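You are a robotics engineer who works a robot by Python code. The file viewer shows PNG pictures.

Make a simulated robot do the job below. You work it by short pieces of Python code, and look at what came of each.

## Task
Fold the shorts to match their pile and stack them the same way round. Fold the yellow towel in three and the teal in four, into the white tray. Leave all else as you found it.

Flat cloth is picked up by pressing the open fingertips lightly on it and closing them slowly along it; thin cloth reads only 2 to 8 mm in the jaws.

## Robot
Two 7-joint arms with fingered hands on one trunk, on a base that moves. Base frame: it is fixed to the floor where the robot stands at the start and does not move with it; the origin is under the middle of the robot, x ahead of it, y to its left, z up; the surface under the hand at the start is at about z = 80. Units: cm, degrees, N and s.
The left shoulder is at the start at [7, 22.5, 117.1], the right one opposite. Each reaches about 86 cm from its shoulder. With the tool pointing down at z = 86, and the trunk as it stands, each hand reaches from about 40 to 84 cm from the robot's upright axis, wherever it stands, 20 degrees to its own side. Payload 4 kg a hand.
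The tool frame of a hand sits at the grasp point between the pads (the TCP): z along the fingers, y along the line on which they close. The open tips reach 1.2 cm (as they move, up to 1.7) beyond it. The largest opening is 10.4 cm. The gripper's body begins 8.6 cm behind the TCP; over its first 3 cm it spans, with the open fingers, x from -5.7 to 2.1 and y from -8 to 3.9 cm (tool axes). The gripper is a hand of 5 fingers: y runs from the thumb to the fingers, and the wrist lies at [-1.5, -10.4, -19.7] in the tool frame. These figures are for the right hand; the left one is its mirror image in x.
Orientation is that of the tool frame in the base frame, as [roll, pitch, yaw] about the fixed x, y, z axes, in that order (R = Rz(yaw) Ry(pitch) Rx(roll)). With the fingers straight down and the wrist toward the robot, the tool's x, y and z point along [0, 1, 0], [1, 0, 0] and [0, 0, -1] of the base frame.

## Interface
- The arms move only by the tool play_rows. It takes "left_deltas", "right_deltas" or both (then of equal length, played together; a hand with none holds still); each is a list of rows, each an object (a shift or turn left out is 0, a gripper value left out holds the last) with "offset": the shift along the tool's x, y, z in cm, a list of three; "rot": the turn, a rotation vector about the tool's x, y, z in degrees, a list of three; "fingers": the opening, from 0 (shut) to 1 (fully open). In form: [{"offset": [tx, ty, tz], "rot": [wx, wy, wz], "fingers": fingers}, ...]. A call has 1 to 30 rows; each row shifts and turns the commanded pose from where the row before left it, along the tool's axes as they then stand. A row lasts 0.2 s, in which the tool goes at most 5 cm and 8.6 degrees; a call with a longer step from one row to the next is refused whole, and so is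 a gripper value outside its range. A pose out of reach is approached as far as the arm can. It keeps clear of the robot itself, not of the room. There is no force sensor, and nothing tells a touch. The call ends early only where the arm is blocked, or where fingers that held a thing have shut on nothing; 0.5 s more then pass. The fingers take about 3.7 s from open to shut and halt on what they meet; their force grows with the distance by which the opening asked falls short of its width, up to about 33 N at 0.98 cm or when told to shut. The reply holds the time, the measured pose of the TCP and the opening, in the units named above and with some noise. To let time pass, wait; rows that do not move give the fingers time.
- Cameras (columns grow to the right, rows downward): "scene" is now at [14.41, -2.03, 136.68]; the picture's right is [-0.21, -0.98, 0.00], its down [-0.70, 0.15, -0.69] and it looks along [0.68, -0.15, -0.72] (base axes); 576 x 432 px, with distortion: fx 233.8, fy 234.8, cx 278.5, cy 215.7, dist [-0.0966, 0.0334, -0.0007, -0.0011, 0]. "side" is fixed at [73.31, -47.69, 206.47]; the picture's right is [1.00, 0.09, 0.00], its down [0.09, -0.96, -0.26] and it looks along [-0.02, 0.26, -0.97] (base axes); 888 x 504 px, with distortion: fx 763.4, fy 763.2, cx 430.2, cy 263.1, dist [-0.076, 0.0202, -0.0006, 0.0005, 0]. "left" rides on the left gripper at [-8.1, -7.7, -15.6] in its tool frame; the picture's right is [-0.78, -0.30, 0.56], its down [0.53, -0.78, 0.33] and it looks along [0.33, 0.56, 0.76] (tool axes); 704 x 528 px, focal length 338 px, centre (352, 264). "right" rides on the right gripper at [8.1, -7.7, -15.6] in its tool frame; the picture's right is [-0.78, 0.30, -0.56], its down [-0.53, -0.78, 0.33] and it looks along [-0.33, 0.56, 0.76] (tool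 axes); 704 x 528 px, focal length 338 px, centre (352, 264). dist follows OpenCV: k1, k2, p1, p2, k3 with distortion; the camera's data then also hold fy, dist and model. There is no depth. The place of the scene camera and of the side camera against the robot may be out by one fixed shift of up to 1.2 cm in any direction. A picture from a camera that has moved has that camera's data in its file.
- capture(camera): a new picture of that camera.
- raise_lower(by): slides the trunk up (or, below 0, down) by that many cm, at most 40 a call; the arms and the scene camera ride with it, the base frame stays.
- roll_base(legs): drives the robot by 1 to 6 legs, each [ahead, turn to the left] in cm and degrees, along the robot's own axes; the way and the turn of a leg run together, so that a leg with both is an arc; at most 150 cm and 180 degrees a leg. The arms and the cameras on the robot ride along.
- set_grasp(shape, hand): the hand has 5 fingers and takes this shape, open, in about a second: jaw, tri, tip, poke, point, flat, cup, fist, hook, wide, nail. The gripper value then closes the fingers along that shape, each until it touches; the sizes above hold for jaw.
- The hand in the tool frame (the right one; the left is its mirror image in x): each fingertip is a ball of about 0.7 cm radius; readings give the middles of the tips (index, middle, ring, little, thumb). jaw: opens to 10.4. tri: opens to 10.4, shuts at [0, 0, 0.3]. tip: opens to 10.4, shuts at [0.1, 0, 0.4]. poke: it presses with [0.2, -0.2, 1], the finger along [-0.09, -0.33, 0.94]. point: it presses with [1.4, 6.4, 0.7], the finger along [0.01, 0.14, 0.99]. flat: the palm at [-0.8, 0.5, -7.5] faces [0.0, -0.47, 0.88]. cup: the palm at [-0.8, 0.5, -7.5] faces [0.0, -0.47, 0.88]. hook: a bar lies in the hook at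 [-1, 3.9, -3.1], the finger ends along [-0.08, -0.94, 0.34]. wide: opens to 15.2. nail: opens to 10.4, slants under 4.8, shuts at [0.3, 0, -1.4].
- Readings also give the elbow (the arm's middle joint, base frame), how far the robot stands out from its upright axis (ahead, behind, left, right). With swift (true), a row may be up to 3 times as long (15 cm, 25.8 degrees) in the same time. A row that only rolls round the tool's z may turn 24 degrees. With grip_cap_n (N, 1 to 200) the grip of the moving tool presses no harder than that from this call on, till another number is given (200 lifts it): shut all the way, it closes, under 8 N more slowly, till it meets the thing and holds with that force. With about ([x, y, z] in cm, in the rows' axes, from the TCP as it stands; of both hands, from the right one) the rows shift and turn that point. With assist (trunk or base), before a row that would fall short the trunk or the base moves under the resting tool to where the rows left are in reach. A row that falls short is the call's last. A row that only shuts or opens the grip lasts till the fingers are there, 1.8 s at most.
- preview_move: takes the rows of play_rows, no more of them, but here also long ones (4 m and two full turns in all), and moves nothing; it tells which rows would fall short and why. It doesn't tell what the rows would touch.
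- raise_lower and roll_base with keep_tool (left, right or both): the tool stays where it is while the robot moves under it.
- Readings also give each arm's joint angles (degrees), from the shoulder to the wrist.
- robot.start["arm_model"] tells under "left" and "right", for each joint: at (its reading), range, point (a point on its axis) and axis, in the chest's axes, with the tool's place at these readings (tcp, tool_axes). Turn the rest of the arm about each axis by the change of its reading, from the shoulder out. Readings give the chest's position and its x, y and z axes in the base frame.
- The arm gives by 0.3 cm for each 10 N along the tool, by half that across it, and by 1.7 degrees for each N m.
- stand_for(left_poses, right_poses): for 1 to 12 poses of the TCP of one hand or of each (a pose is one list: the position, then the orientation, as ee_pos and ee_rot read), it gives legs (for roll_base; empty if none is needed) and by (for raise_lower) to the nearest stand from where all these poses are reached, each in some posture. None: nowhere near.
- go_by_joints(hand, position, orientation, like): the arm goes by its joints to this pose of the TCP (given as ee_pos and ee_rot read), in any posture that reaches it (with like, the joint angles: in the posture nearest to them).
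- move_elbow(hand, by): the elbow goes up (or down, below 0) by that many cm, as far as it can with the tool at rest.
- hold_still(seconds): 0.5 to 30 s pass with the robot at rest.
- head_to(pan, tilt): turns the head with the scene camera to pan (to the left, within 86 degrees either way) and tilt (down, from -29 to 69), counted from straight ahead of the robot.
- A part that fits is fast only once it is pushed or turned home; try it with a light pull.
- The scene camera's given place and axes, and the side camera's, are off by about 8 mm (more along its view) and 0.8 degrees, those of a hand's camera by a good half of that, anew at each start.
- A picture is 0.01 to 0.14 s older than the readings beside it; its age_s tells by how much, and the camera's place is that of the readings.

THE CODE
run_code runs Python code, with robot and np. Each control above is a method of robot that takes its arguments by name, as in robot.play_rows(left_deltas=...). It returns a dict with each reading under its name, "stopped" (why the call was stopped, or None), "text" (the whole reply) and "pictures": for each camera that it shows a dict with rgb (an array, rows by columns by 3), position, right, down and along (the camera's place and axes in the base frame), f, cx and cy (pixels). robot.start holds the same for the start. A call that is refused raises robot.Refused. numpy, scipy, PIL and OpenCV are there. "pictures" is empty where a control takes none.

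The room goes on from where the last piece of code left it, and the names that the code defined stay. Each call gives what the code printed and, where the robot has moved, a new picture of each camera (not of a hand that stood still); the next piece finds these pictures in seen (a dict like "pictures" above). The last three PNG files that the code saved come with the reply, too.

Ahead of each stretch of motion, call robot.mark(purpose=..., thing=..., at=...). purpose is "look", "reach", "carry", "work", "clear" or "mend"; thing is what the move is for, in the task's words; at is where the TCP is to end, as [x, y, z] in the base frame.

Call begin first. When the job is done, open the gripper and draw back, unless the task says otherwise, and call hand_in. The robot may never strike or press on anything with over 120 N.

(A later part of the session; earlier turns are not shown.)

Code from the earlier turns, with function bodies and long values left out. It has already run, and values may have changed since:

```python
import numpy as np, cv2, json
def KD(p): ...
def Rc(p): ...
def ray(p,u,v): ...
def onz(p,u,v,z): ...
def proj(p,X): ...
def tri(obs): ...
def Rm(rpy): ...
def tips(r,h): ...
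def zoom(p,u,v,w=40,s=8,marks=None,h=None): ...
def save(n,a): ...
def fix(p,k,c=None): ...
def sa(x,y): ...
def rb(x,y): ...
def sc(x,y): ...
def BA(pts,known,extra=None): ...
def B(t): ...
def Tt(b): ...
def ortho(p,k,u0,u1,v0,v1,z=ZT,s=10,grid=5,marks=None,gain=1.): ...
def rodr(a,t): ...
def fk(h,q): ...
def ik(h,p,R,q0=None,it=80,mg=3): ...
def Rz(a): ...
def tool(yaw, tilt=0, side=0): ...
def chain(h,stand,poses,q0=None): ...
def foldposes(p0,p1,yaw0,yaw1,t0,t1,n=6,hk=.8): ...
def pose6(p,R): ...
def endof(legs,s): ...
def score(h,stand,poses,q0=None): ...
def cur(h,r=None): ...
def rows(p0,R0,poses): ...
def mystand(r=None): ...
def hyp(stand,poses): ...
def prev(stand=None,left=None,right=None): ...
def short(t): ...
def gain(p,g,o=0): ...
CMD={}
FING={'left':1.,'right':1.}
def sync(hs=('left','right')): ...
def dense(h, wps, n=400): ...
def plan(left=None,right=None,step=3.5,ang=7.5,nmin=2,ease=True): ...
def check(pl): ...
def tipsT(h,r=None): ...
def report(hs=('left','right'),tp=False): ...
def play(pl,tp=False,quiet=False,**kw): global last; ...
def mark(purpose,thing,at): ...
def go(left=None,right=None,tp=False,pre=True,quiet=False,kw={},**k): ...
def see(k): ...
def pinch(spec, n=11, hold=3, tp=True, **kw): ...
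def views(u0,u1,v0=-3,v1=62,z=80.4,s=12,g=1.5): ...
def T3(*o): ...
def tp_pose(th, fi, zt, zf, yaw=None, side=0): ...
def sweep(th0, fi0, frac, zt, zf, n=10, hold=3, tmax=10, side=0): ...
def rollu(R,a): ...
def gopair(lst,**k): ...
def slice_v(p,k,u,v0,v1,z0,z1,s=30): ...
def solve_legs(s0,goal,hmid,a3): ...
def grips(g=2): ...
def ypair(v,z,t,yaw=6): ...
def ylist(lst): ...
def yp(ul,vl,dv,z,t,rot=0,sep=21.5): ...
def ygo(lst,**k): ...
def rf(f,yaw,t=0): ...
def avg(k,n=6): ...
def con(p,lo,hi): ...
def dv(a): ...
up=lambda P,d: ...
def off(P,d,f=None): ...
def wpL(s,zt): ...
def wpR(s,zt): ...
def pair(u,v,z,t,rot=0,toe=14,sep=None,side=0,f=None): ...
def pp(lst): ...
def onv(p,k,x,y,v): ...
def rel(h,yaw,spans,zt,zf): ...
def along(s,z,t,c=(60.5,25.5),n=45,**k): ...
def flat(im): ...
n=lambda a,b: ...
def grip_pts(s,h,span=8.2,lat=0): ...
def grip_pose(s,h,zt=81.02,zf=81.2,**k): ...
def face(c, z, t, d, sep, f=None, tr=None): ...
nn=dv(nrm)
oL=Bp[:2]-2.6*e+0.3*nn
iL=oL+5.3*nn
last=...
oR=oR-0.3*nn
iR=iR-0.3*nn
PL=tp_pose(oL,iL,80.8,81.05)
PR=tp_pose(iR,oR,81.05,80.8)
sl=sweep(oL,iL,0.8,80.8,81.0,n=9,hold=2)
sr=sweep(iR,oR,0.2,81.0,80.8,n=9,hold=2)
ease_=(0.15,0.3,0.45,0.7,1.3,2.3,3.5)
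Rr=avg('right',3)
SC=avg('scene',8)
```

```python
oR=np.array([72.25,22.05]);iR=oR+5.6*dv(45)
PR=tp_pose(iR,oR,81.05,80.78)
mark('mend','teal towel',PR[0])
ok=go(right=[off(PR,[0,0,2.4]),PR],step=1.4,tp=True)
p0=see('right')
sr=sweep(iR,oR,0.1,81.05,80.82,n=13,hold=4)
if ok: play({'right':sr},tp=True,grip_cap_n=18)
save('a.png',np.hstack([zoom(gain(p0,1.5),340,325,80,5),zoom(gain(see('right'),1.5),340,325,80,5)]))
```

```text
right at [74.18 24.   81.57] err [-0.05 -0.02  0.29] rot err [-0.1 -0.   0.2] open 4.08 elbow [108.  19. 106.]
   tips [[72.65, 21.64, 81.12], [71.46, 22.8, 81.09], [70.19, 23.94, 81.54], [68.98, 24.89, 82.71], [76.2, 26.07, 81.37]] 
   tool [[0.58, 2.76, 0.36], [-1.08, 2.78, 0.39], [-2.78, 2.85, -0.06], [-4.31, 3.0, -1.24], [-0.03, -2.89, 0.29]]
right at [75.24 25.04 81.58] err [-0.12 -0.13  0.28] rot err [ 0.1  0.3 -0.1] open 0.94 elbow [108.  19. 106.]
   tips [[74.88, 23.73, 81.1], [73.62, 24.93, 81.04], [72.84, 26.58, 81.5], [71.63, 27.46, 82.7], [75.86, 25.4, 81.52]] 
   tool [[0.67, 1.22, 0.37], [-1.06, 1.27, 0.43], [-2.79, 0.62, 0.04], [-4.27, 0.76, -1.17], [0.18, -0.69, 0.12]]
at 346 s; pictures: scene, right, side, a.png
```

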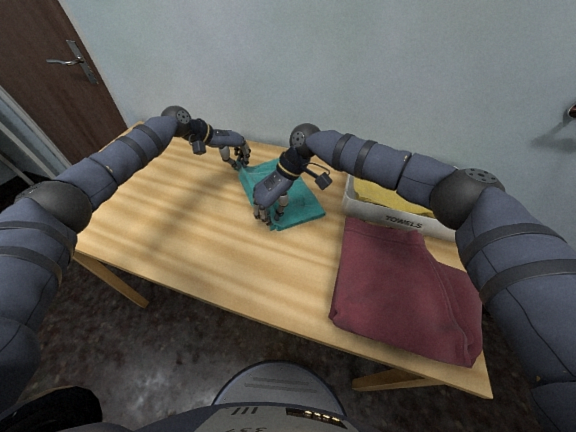

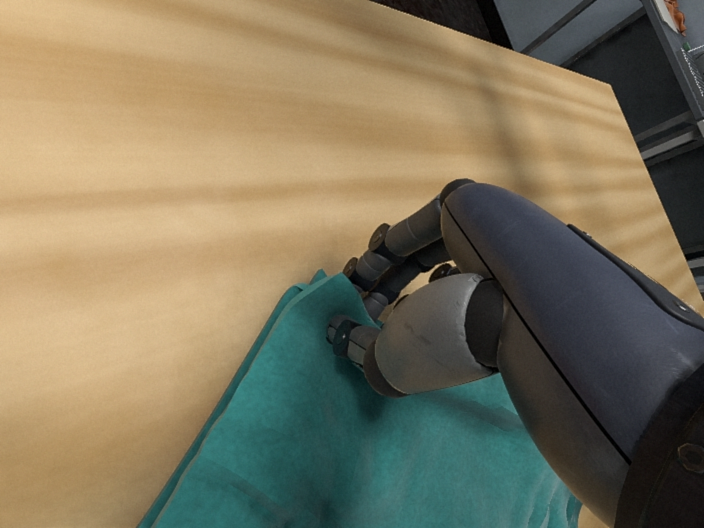

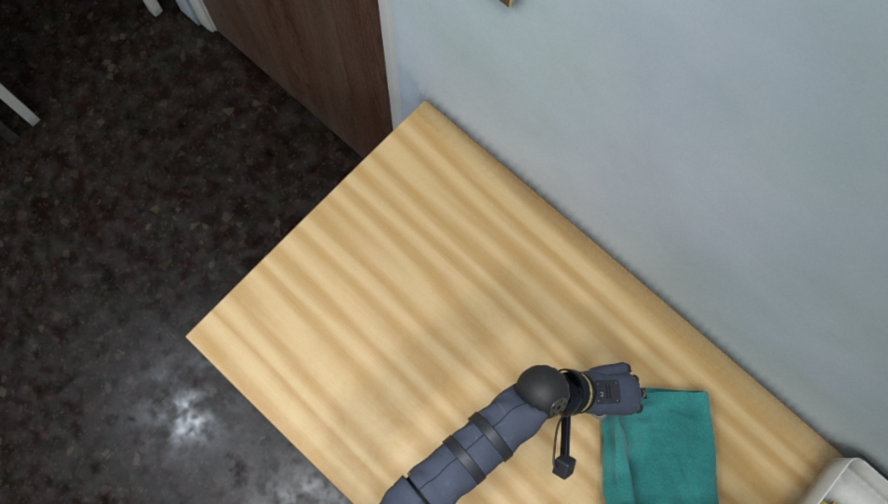

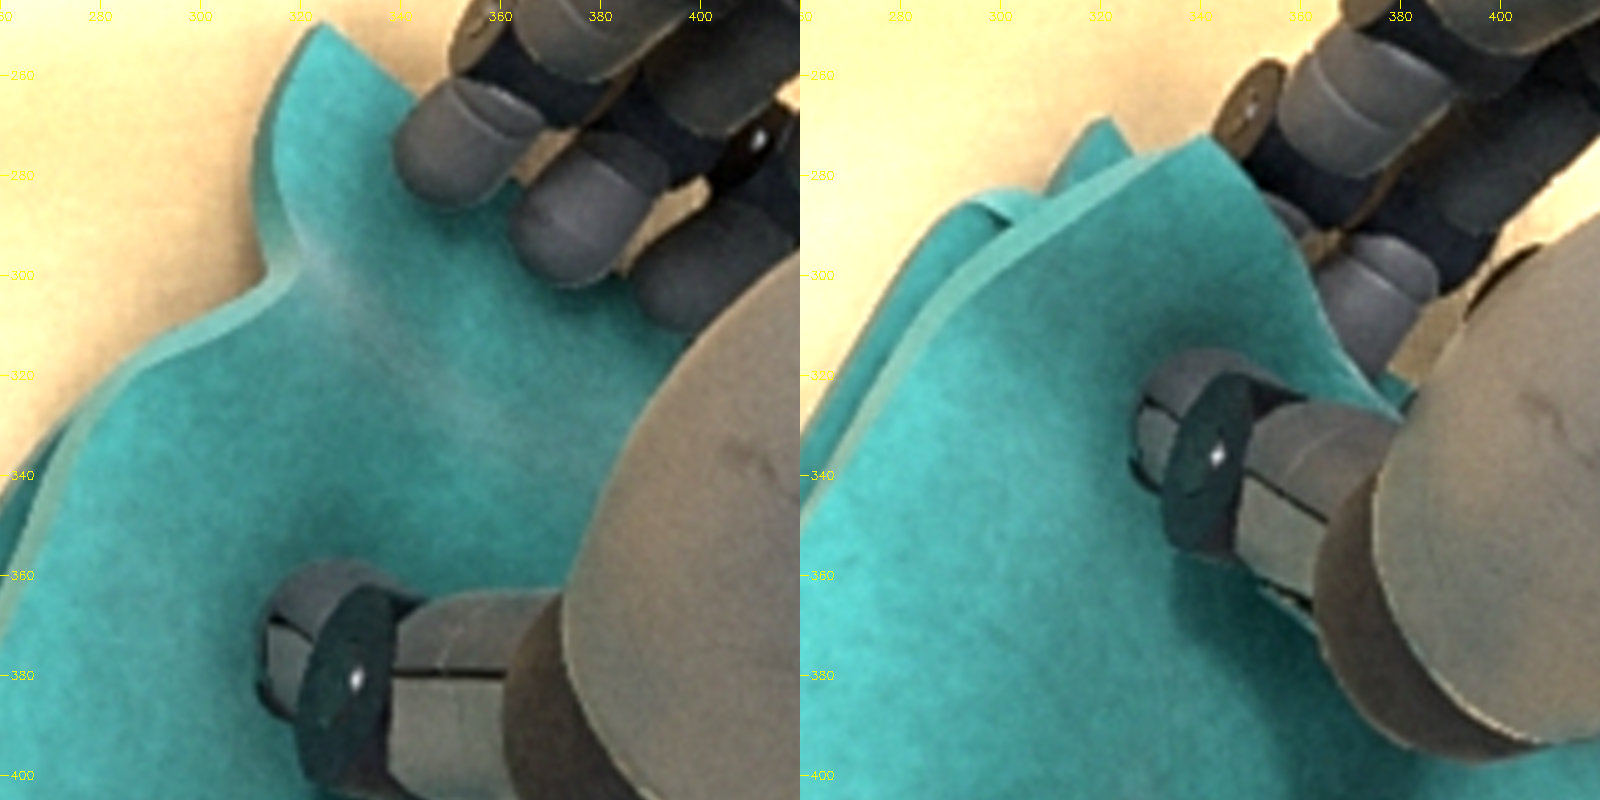

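```python
pR=CMD['right'][0];pL=CMD['left'][0]
SEPT=float(np.linalg.norm((pL-pR)[:2]));cM=(pL+pR)[:2]/2;print(SEPT,cM,np.degrees(np.arctan2(*(pL-pR)[1::-1]))-90)
mark('mend','teal towel',[*cM,93])
play({'right':[(pR+[0,0,d],CMD['right'][1],None) for d in (0.15,0.3,0.45,0.8,1.6,2.6,3.5)]},quiet=True)
l,r=face(cM+[0.3,-1.5],94,8,44,SEPT+0.4)
go(left=[l],right=[r],step=2,tp=True)
SC=avg('scene',6);save('a.png',zoom(gain(SC,1.7),270,180,70,8,h=60))
```

```text
21.221895343174836 [67.32425315 32.08865064] 49.27488917896153
left at [60.1  38.35 94.06] err [-0.01 -0.01  0.06] rot err [-0.1  0.   0.2] open 1.13 elbow [ 46.  -0. 108.]
   tips [[61.42, 38.81, 93.85], [60.16, 39.99, 93.96], [58.66, 40.86, 94.03], [57.6, 41.99, 95.34], [59.81, 37.86, 94.06]] 
   tool [[-0.59, 1.23, 0.38], [1.13, 1.16, 0.26], [2.8, 0.7, 0.12], [4.35, 0.91, -1.17], [-0.15, -0.55, -0.08]]
right at [75.13 22.76 94.03] err [-0.   -0.05  0.03] rot err [ 0.1 -0.1  0.1] open 0.77 elbow [112.  20. 110.]
   tips [[74.65, 21.41, 93.88], [73.48, 22.63, 93.78], [72.67, 24.35, 94.15], [71.73, 25.42, 95.29], [75.7, 22.96, 93.87]] 
   tool [[0.64, 1.25, 0.32], [-1.05, 1.24, 0.42], [-2.85, 0.67, -0.03], [-4.27, 0.76, -1.17], [0.26, -0.56, 0.08]]
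at 349 s; pictures: scene, right, left, side, a.png
```

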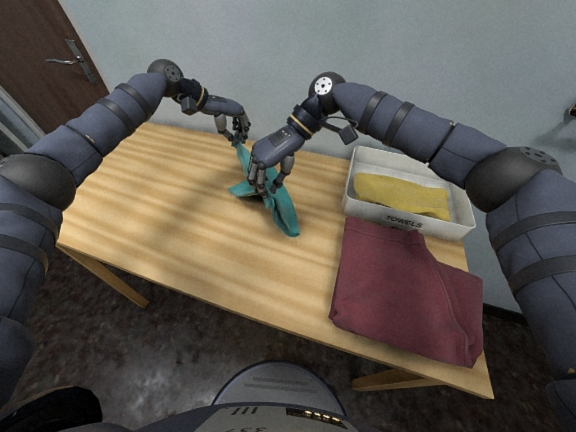

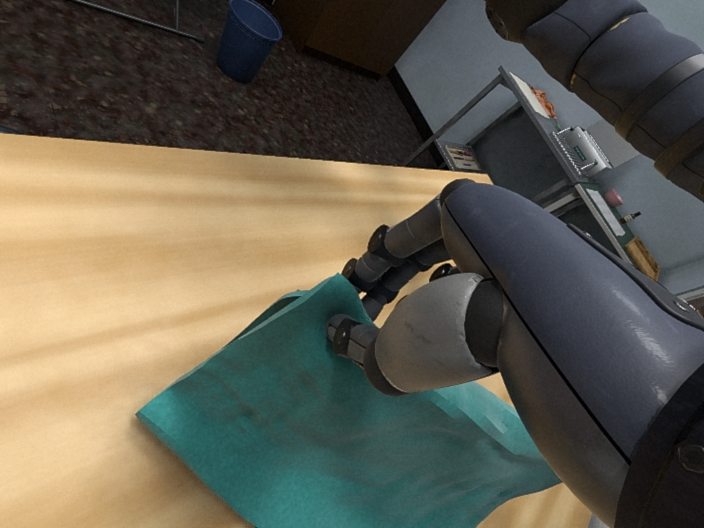

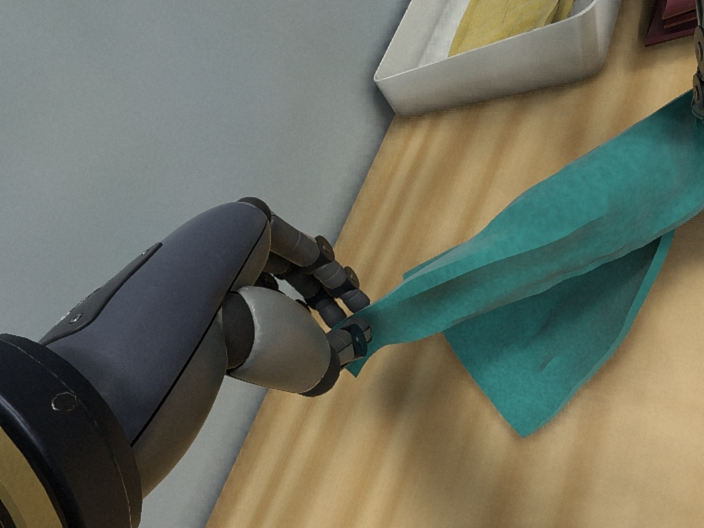

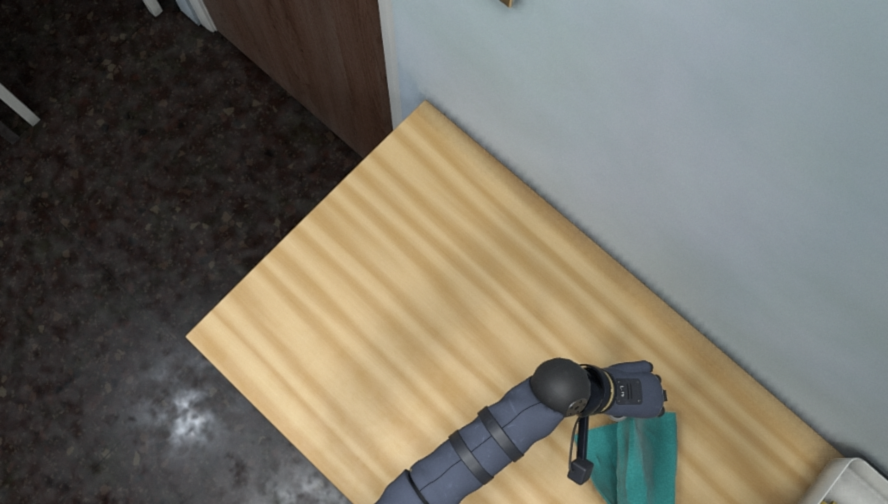

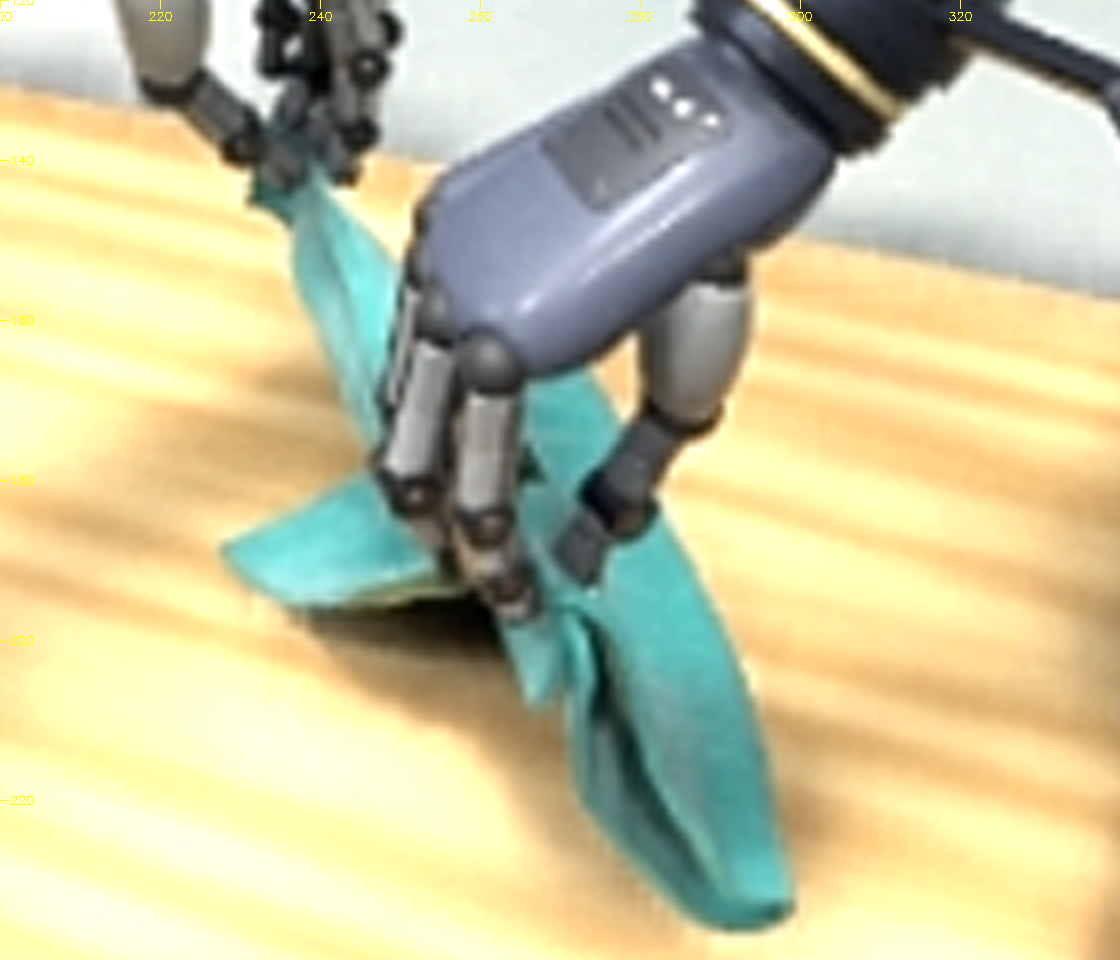

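```python
c1=np.array([67.6,30.6])
l1,r1=face(c1-6*dv(44),87.5,4,44,SEPT+0.3);l2,r2=face(c1-9.3*dv(44),84.5,2,44,SEPT+0.3);l3,r3=face(c1-9.3*dv(44),82.5,0,44,SEPT+0.3)
l3=(l3[0]+[0,0,1.5],l3[1],None)
mark('mend','teal towel',r3[0])
ok=go(left=[l1,l2,l3],right=[r1,r2,r3],step=1.8,tp=True)
p0=see('right');s0_=avg('scene',4)
if ok:
    P=(CMD['right'][0],CMD['right'][1])
    play({'right':[(*P,0.10),(*P,0.12),(*P,0.12)]},tp=True)
save('a.png',np.hstack([zoom(gain(p0,1.5),340,325,80,5),zoom(gain(see('right'),1.5),340,325,80,5)]))
save('b.png',np.hstack([zoom(gain(s0_,1.7),250,215,40,10),zoom(gain(avg('scene',6),1.7),250,215,40,10)]))
```

```text
left at [53.44 31.86 84.01] err [ 0.01 -0.02  0.01] rot err [-0.1 -0.2  0.3] open 0.98 elbow [ 43.  -5. 104.]
   tips [[54.78, 32.33, 83.65], [53.51, 33.39, 83.64], [51.99, 34.36, 83.88], [51.05, 35.61, 85.17], [53.15, 31.37, 84.09]] 
   tool [[-0.6, 1.28, 0.36], [1.05, 1.11, 0.37], [2.8, 0.7, 0.12], [4.35, 0.91, -1.17], [-0.15, -0.55, -0.08]]
right at [68.37 16.39 82.53] err [-0.01 -0.01  0.03] rot err [0.2 0.2 0.2] open 0.7 elbow [105.  19. 106.]
   tips [[67.92, 15.06, 82.21], [66.78, 16.47, 82.16], [65.91, 17.97, 82.57], [64.86, 18.92, 83.72], [68.98, 16.75, 82.46]] 
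   tool [[0.64, 1.25, 0.32], [-1.17, 1.09, 0.38], [-2.85, 0.67, -0.03], [-4.27, 0.76, -1.17], [0.16, -0.69, 0.07]]
right at [68.38 16.39 82.54] err [-0.   -0.01  0.04] rot err [0.2 0.2 0.2] open 1.44 elbow [105.  19. 106.]
   tips [[67.76, 15.07, 82.16], [66.67, 16.23, 82.13], [65.48, 17.31, 82.5], [64.23, 18.39, 83.78], [69.47, 17.47, 82.26]] 
   tool [[0.52, 1.37, 0.38], [-1.07, 1.34, 0.42], [-2.68, 1.44, 0.05], [-4.33, 1.59, -1.22], [-0.01, -1.53, 0.28]]
at 353 s; pictures: scene, right, left, side, a.png, b.png
```

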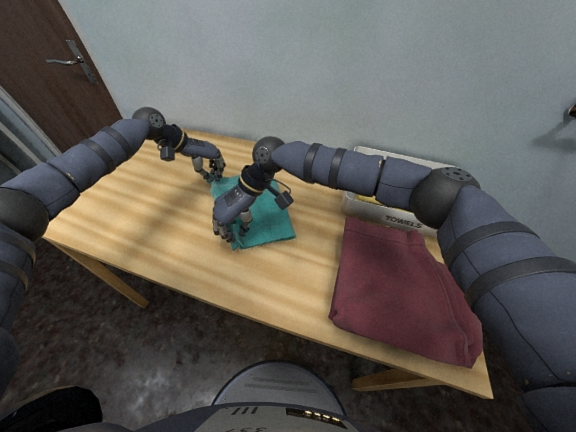

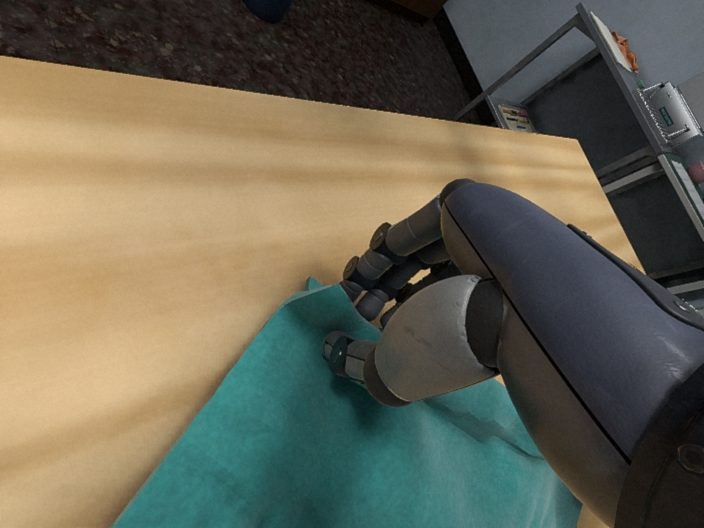

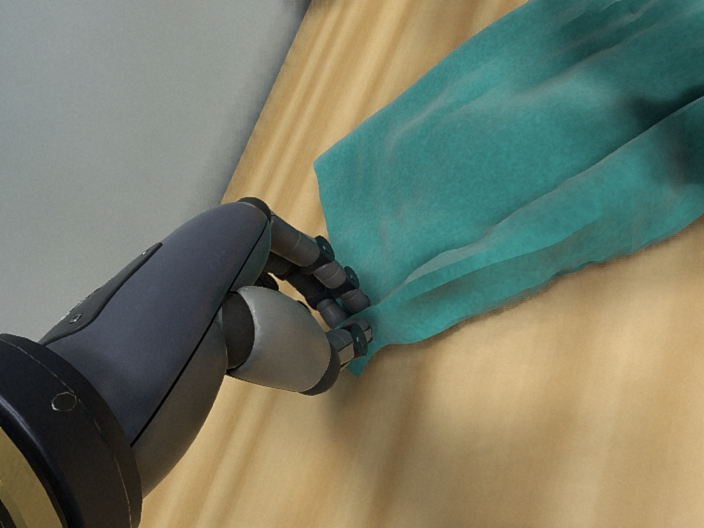

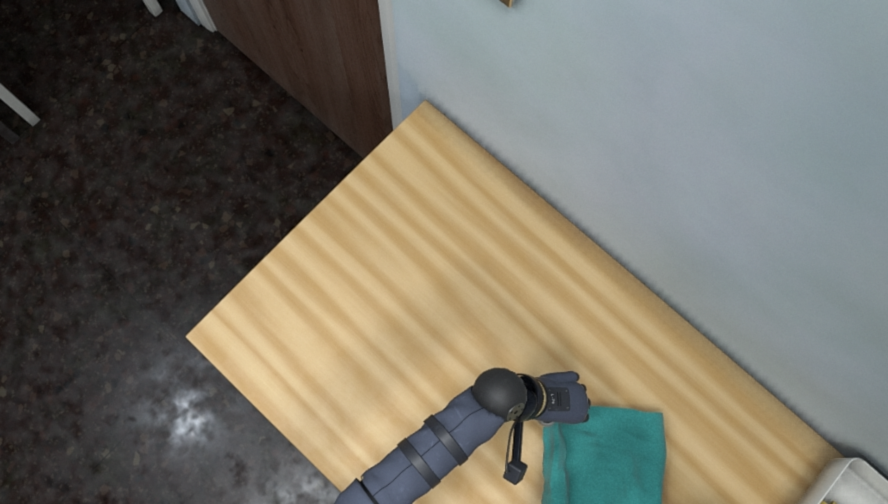

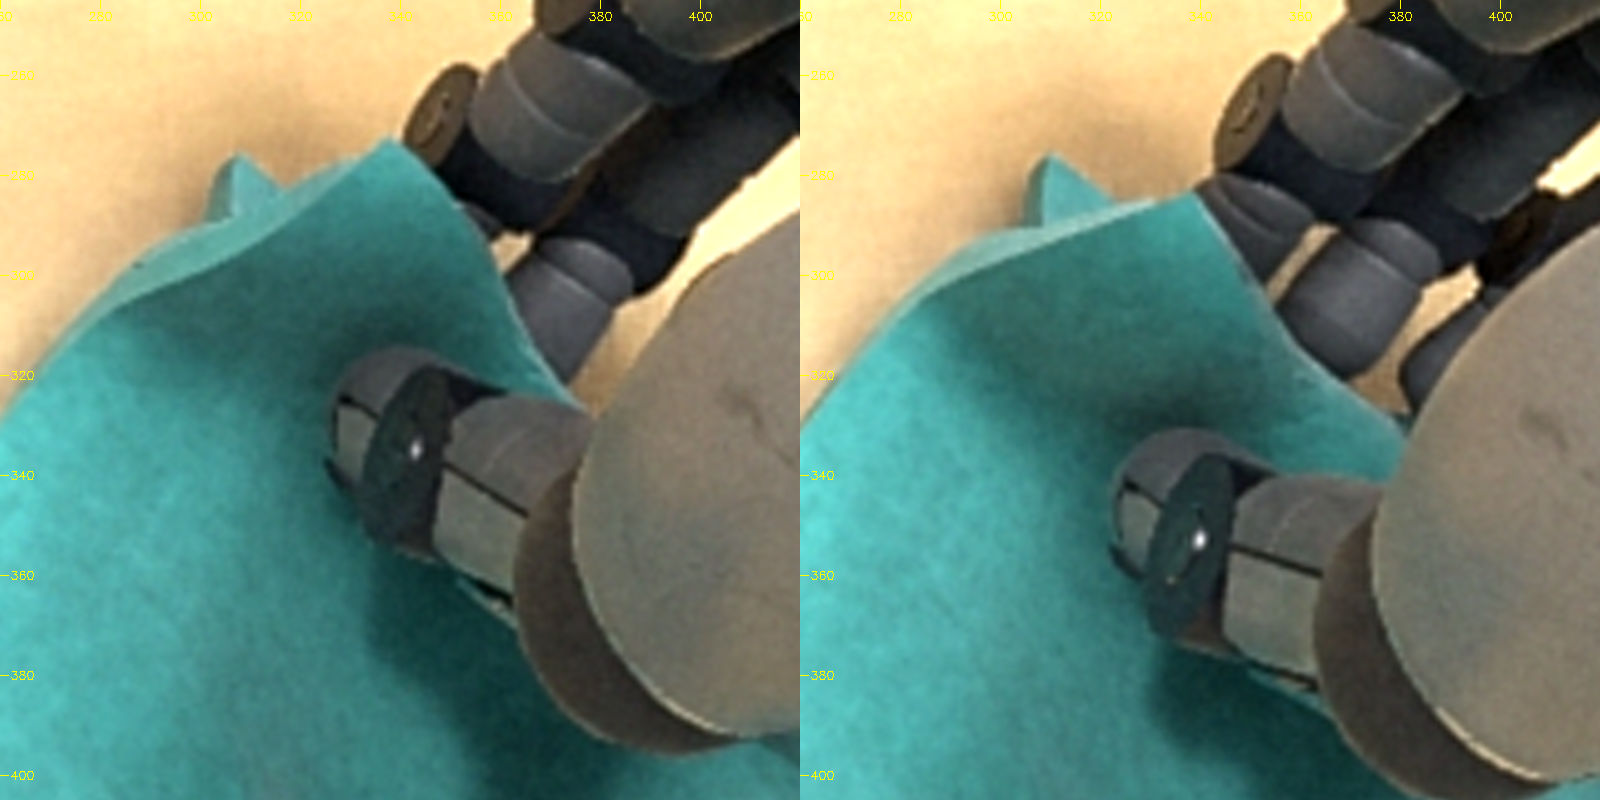

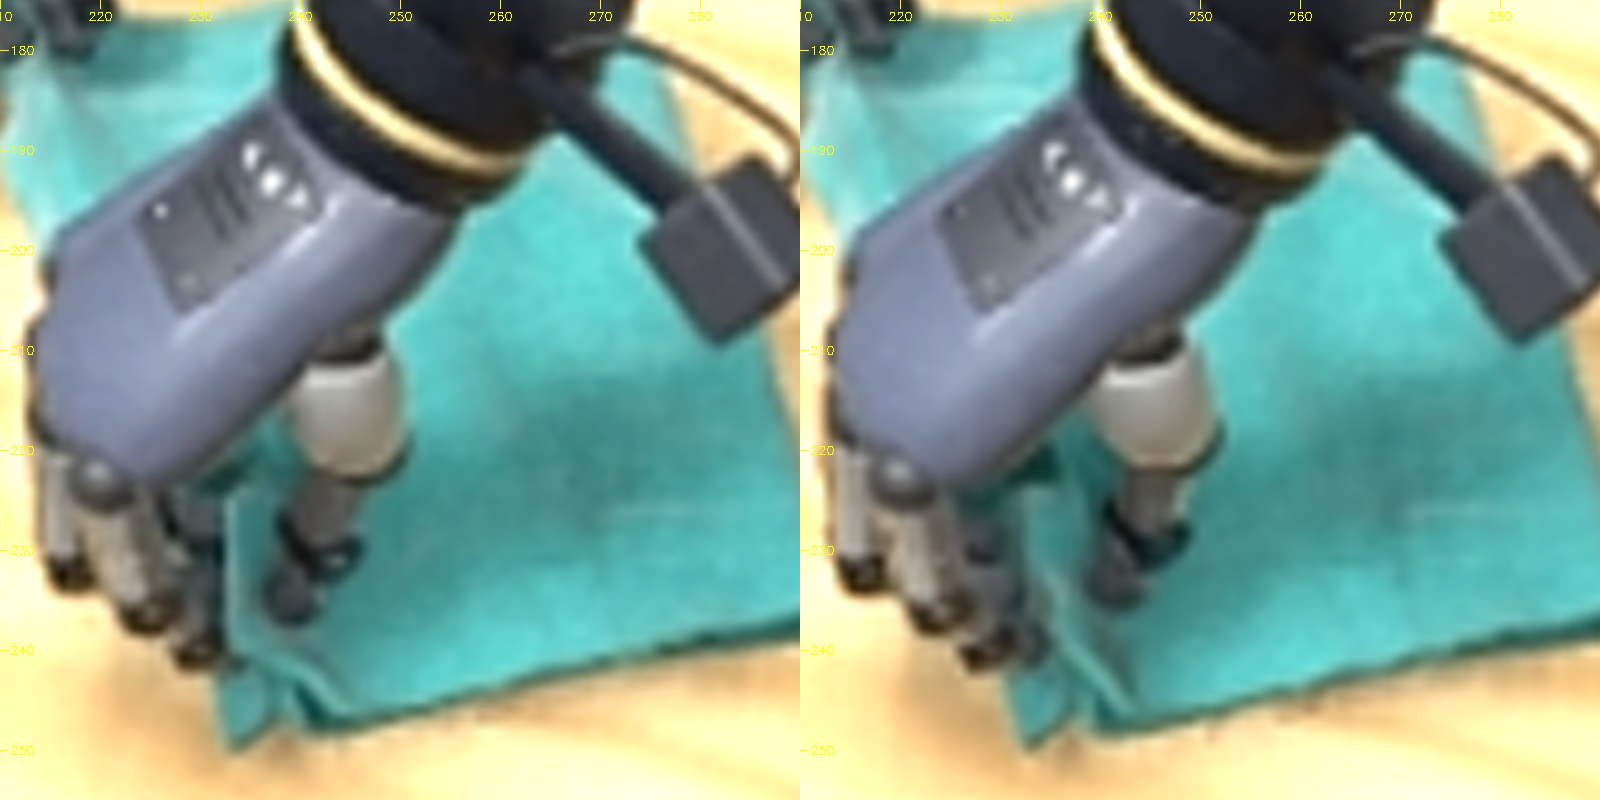

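```python
Rr=see('right');p,R=cur('right')
def intool(pic,k,x,y,y0=0.0,h='right'):
    p,R=cur(h);o,d=ray(fix(pic,k),x,y);a=R.T@(Tt(o)-p);b=R.T@(Tt(o+d)-p)-a
    return (a+b*(y0-a[1])/b[1]).round(2)
for y0 in (0.2,0.5):
    print([intool(Rr,'right',*xy,y0).tolist() for xy in [(339,284),(350,300),(360,315),(372,325),(380,331)]])
print('before',[intool(p0,'right',*xy,0.35).tolist() for xy in [(338,273),(352,286),(361,303),(370,320)]])
save('a.png',zoom(gain(avg('scene',24),2.0),238,238,18,24))
```

```text
[[2.07, 0.2, -2.26], [0.93, 0.2, -1.58], [-0.26, 0.2, -0.85], [-1.26, 0.2, -0.62], [-1.91, 0.2, -0.52]]
[[1.86, 0.5, -1.78], [0.67, 0.5, -1.07], [-0.56, 0.5, -0.31], [-1.6, 0.5, -0.07], [-2.28, 0.5, 0.03]]
before [[2.51, 0.35, -2.75], [1.52, 0.35, -2.49], [0.34, 0.35, -1.65], [-1.01, 0.35, -0.69]]
at 353 s; pictures: a.png
```

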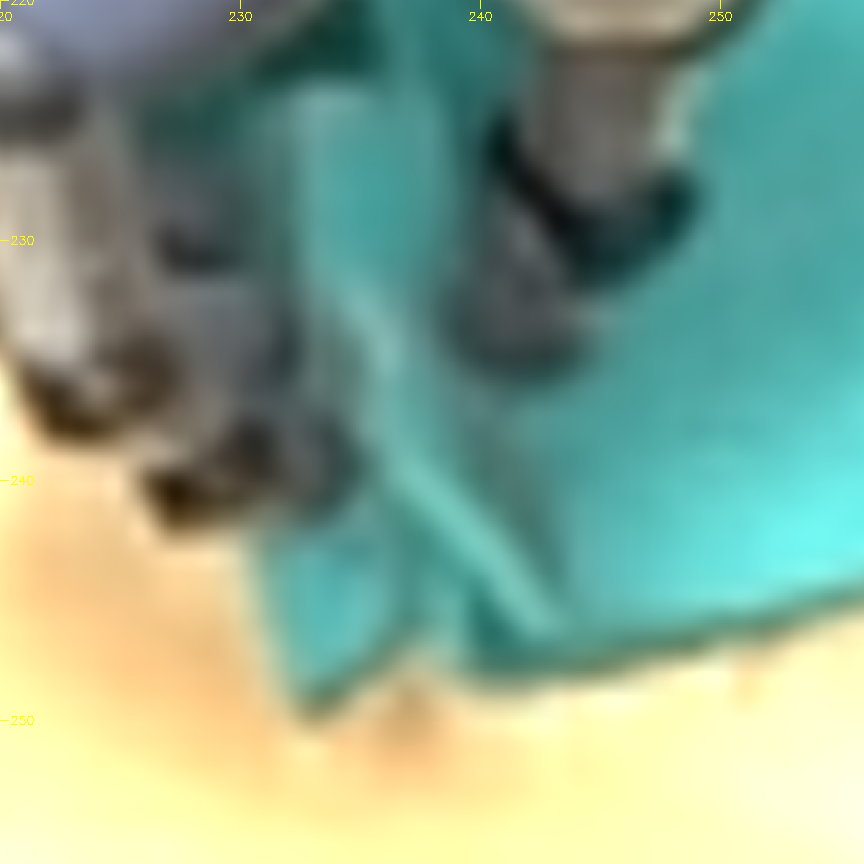

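```python
p,R=cur('right');dn=dv(44)
th=p[:2]+1.55*dn;fi0=p[:2]-1.37*dn
rows_=[tp_pose(th,fi0,81.7,81.5),tp_pose(th,fi0,81.2,80.95),tp_pose(th,fi0,81.15,80.9)]+[tp_pose(th,fi0-d*dn,81.15,80.9) for d in (0.4,0.9,1.4,1.9,2.4,2.8,2.8)]
mark('mend','teal towel',rows_[-1][0])
play({'right':rows_},tp=True)
Rr=avg('right',2)
save('a.png',np.hstack([zoom(gain(Rr,1.5),340,325,80,5),zoom(gain(avg('scene',8),1.8),238,235,40,10)]))
```

```text
right at [67.39 15.43 81.47] err [-0.04 -0.04  0.08] rot err [0.2 0.1 0.1] open 3.1 elbow [104.  18. 106.]
   tips [[66.46, 13.66, 81.21], [65.0, 14.7, 81.15], [63.87, 15.76, 81.42], [62.61, 16.77, 82.58], [68.12, 15.78, 81.54]] 
   tool [[0.63, 1.91, 0.2], [-1.13, 2.24, 0.26], [-2.68, 2.3, -0.01], [-4.29, 2.47, -1.17], [0.26, -0.76, -0.05]]
at 356 s; pictures: scene, right, side, a.png
```

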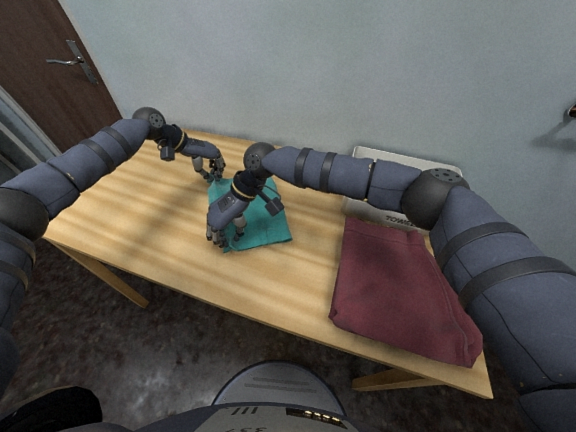

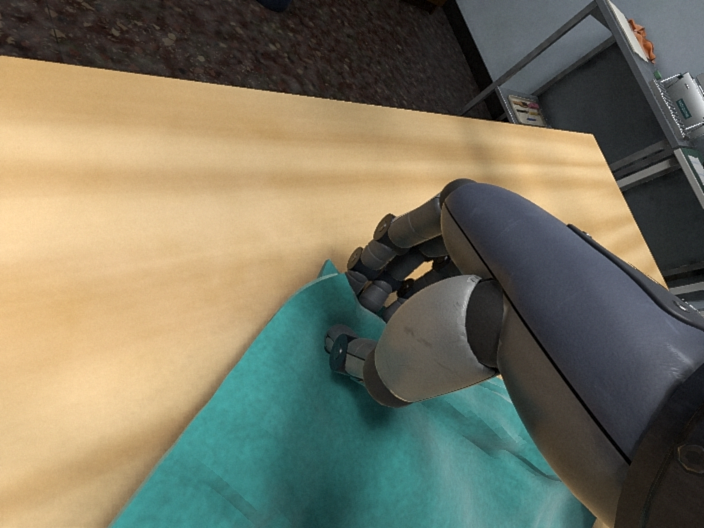

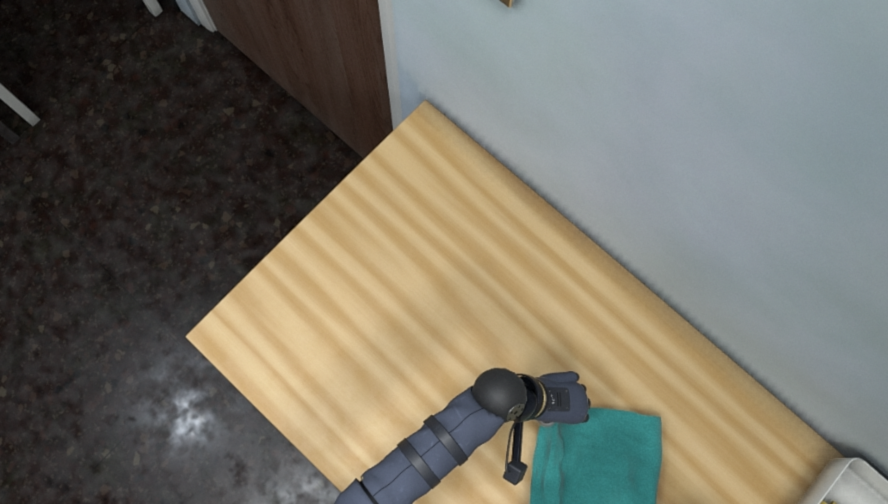

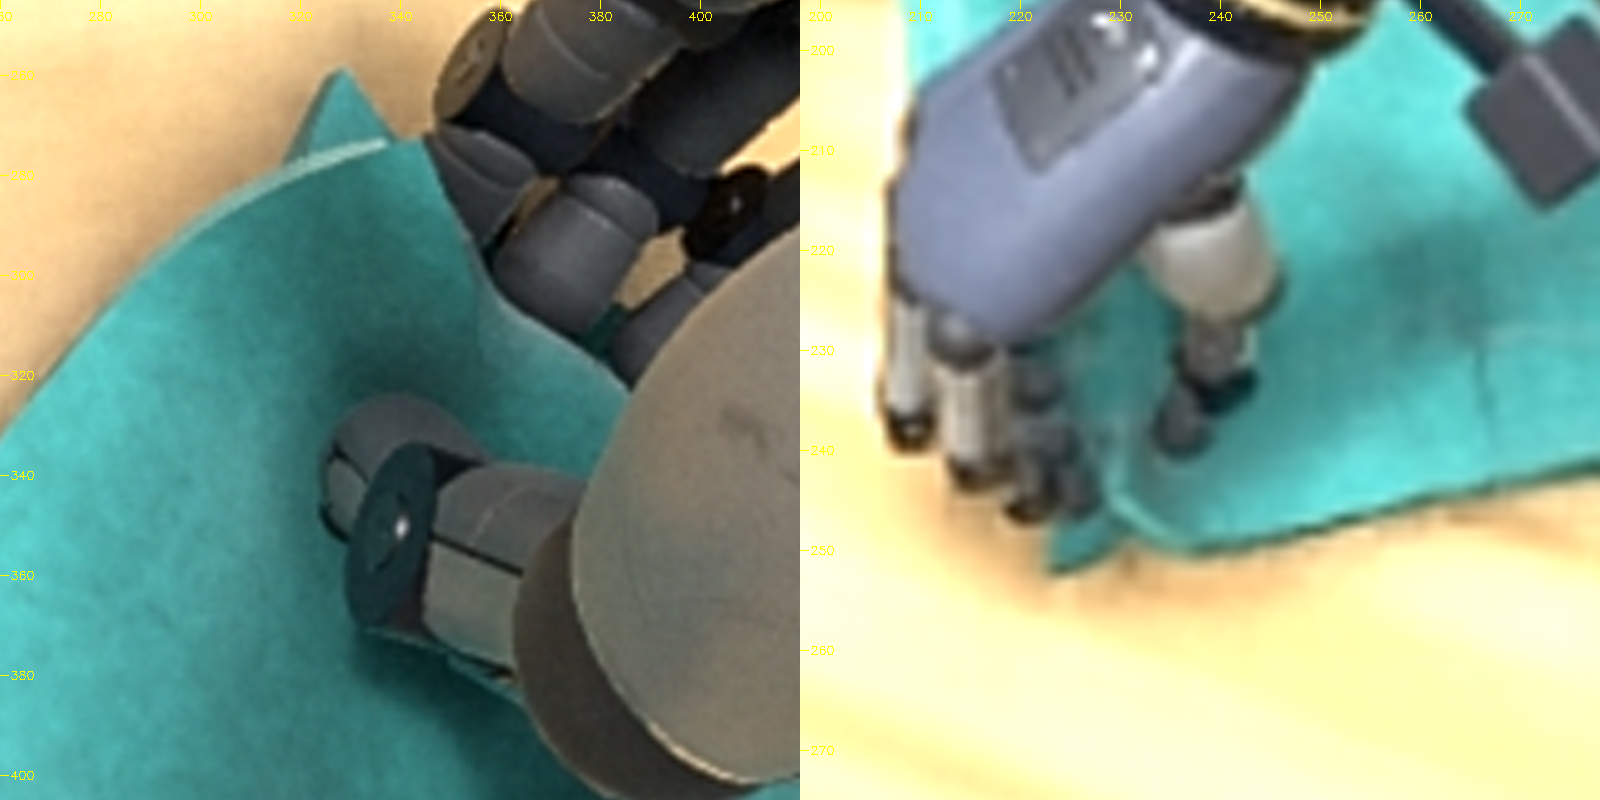

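```python
P=CMD['right']
mark('mend','teal towel',P[0]+[0,0,3])
play({'right':[(P[0]+[0,0,d],P[1],0.4) for d in (0.4,0.7,0.9,1.3,2.2,3)]},tp=True)
Rr=avg('right',2);SC=avg('scene',16)
save('a.png',np.hstack([zoom(gain(Rr,1.5),330,315,80,5),zoom(gain(SC,1.8),235,243,20,20)]))
```

```text
right at [67.37 15.48 84.41] err [-0.06  0.    0.02] rot err [0.2 0.1 0.1] open 4.18 elbow [104.  18. 108.]
   tips [[65.89, 13.11, 83.98], [64.59, 14.38, 83.92], [63.44, 15.48, 84.36], [62.26, 16.44, 85.54], [69.53, 17.5, 84.22]] 
   tool [[0.68, 2.72, 0.35], [-1.14, 2.77, 0.41], [-2.73, 2.83, -0.02], [-4.25, 2.97, -1.2], [0.05, -2.95, 0.28]]
at 358 s; pictures: scene, right, side, a.png
```

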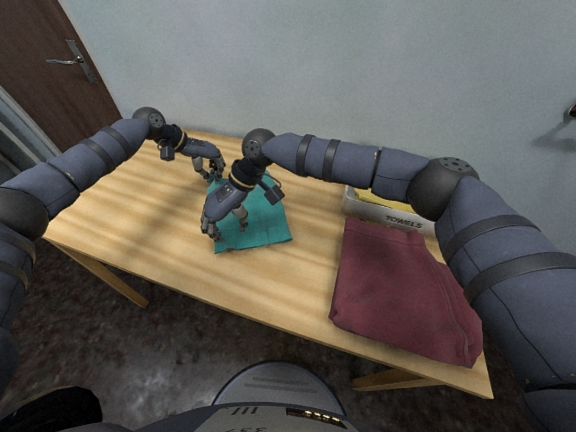

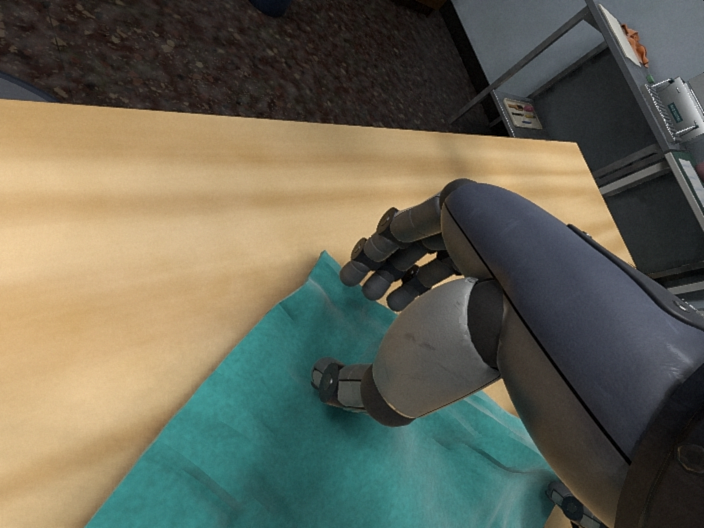

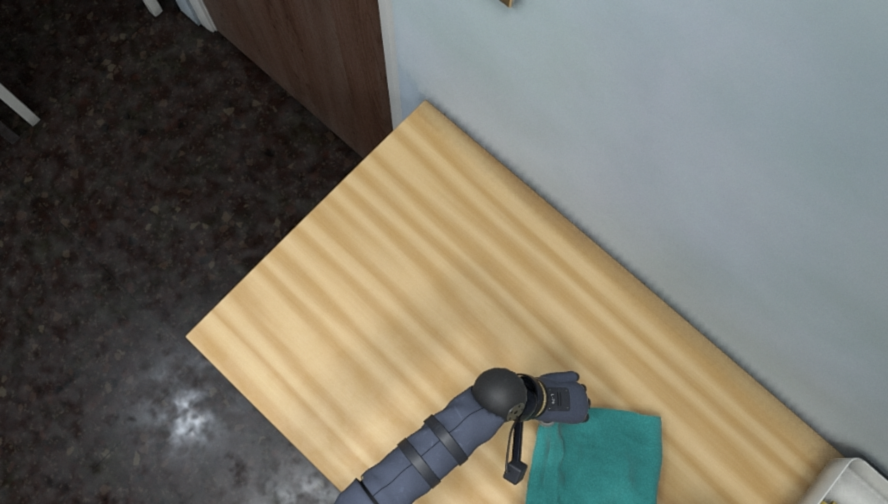

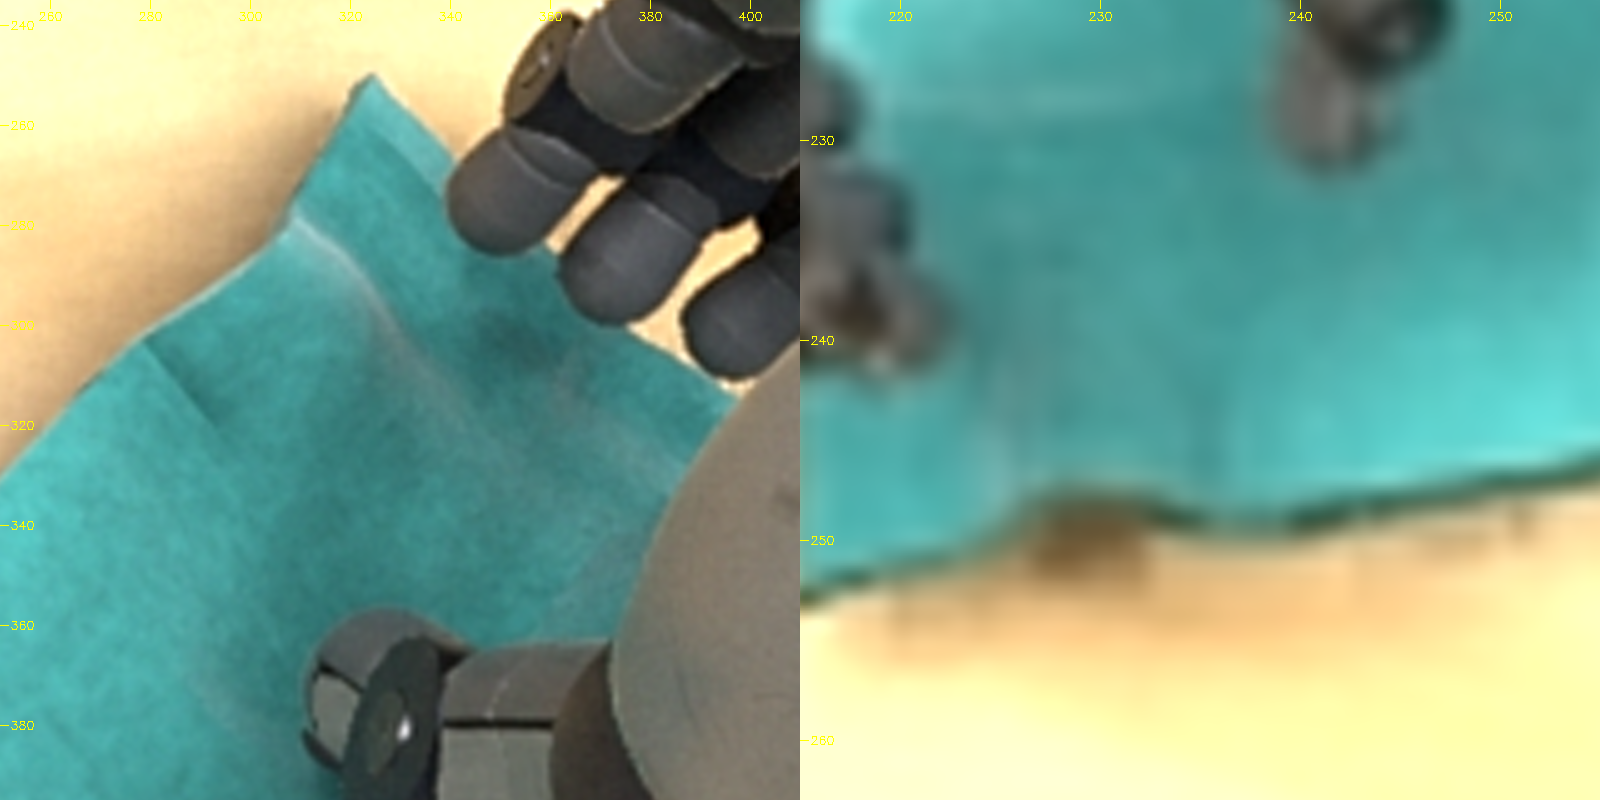

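```python
print('corner',Tt(onz(fix(Rr,'right'),324,250,80.6)).round(2),'edge',Tt(onz(fix(Rr,'right'),360,287,80.5)).round(2),Tt(onz(fix(Rr,'right'),396,314,80.5)).round(2))
print('crease',Tt(onz(fix(Rr,'right'),279,303,80.9)).round(2),Tt(onz(fix(Rr,'right'),296,325,80.9)).round(2),'scene end',Tt(onz(fix(SC,'scene'),232.5,248.8,80.6)).round(2))
print('apex',T3((Rr,'right',308,279),(SC,'scene',226.5,247.5)))
save('a.png',np.hstack([ortho(Rr,'right',58,76,6,24,80.6,45,gain=1.4,grid=2),ortho(SC,'scene',58,76,6,24,80.6,45,gain=1.6,grid=2)]))
```

```text
corner [64.48 10.69 80.6 ] edge [62.56 13.85 80.5 ] [60.22 16.58 80.5 ]
crease [69.  13.3 80.9] [68.42 14.84 80.9 ] scene end [68.63 13.53 80.6 ]
apex (array([67.66, 12.57, 82.37]), [0.14, 0.14])
at 358 s; pictures: a.png
```

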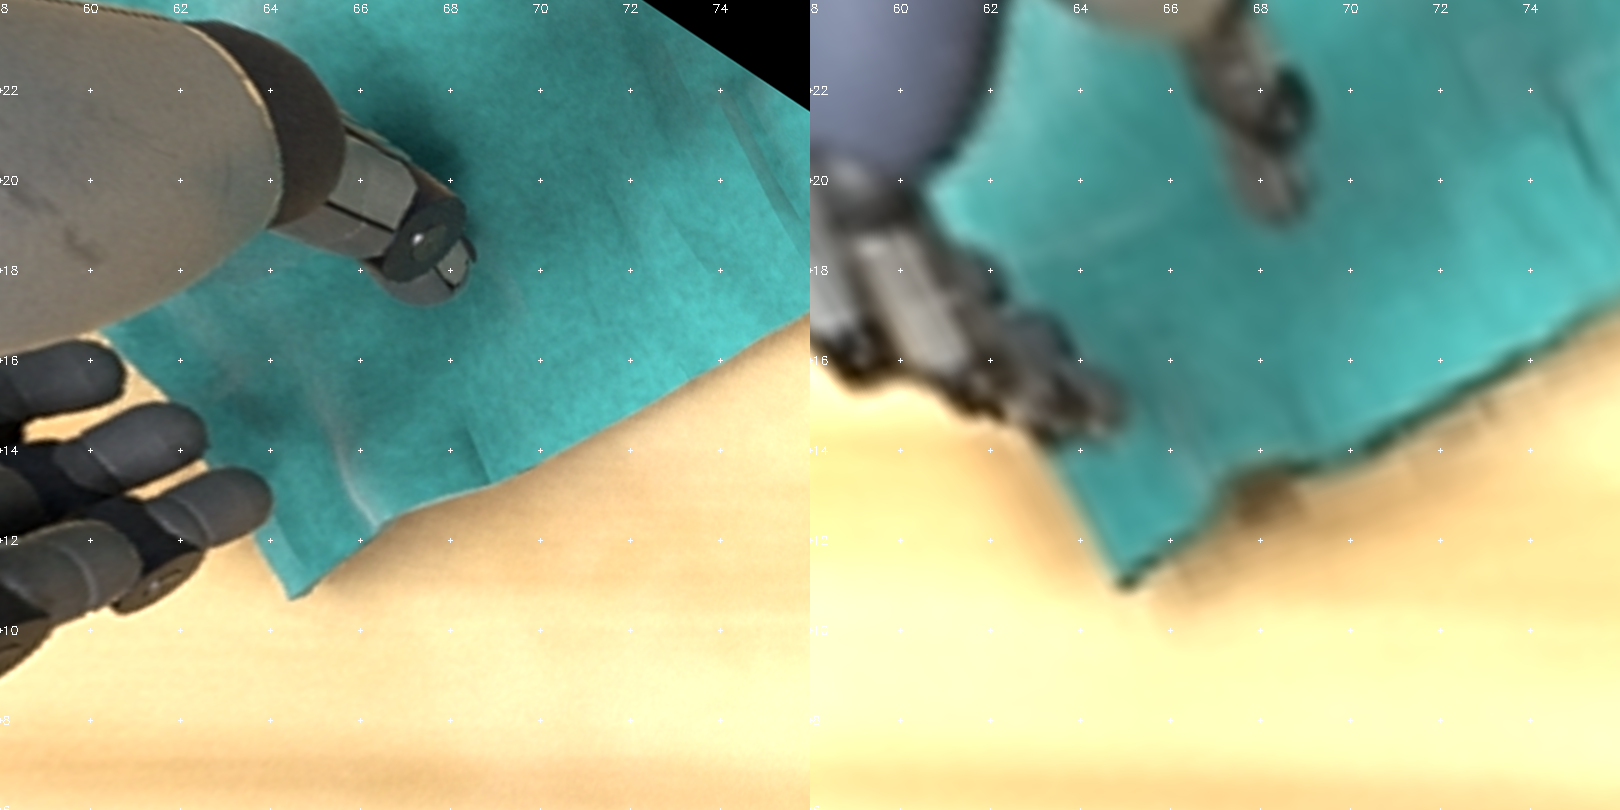

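```python
iR=np.array([67.75,15.25]);oR=np.array([63.85,12.7])
PR=tp_pose(iR,oR,80.92,80.78)
mark('mend','teal towel',PR[0])
ok=go(right=[off(PR,[0,0,1.8]),PR],step=1.2,tp=True)
p0=see('right')
sr=sweep(iR,oR,0.05,80.92,80.82,n=11,hold=4)
if ok: play({'right':sr},tp=True,grip_cap_n=18)
save('a.png',np.hstack([zoom(gain(p0,1.5),340,325,80,5),zoom(gain(see('right'),1.5),340,325,80,5)]))
save('b.png',zoom(gain(avg('scene',16),1.8),232,245,20,20))
```

```text
right at [65.69 13.86 81.58] err [-0.11 -0.11  0.37] rot err [0.1 0.1 0.1] open 3.07 elbow [104.  18. 107.]
   tips [[64.1, 12.1, 81.16], [63.19, 13.61, 81.29], [62.3, 14.83, 81.53], [61.18, 15.89, 82.74], [67.62, 15.03, 81.33]] 
   tool [[0.6, 2.29, 0.39], [-1.16, 2.23, 0.27], [-2.67, 2.3, 0.03], [-4.17, 2.64, -1.18], [0.08, -2.26, 0.27]]
right at [66.91 14.65 81.46] err [-0.08 -0.1   0.23] rot err [-0.   0.4  0.1] open 1.03 elbow [105.  19. 106.]
   tips [[66.12, 13.57, 81.04], [65.37, 14.95, 81.2], [64.82, 16.48, 81.25], [63.77, 17.78, 82.7], [67.2, 14.84, 81.45]] 
   tool [[0.48, 1.25, 0.42], [-1.09, 1.12, 0.26], [-2.67, 0.74, 0.22], [-4.34, 0.91, -1.22], [0.0, -0.35, 0.01]]
at 363 s; pictures: scene, right, side, a.png, b.png
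```

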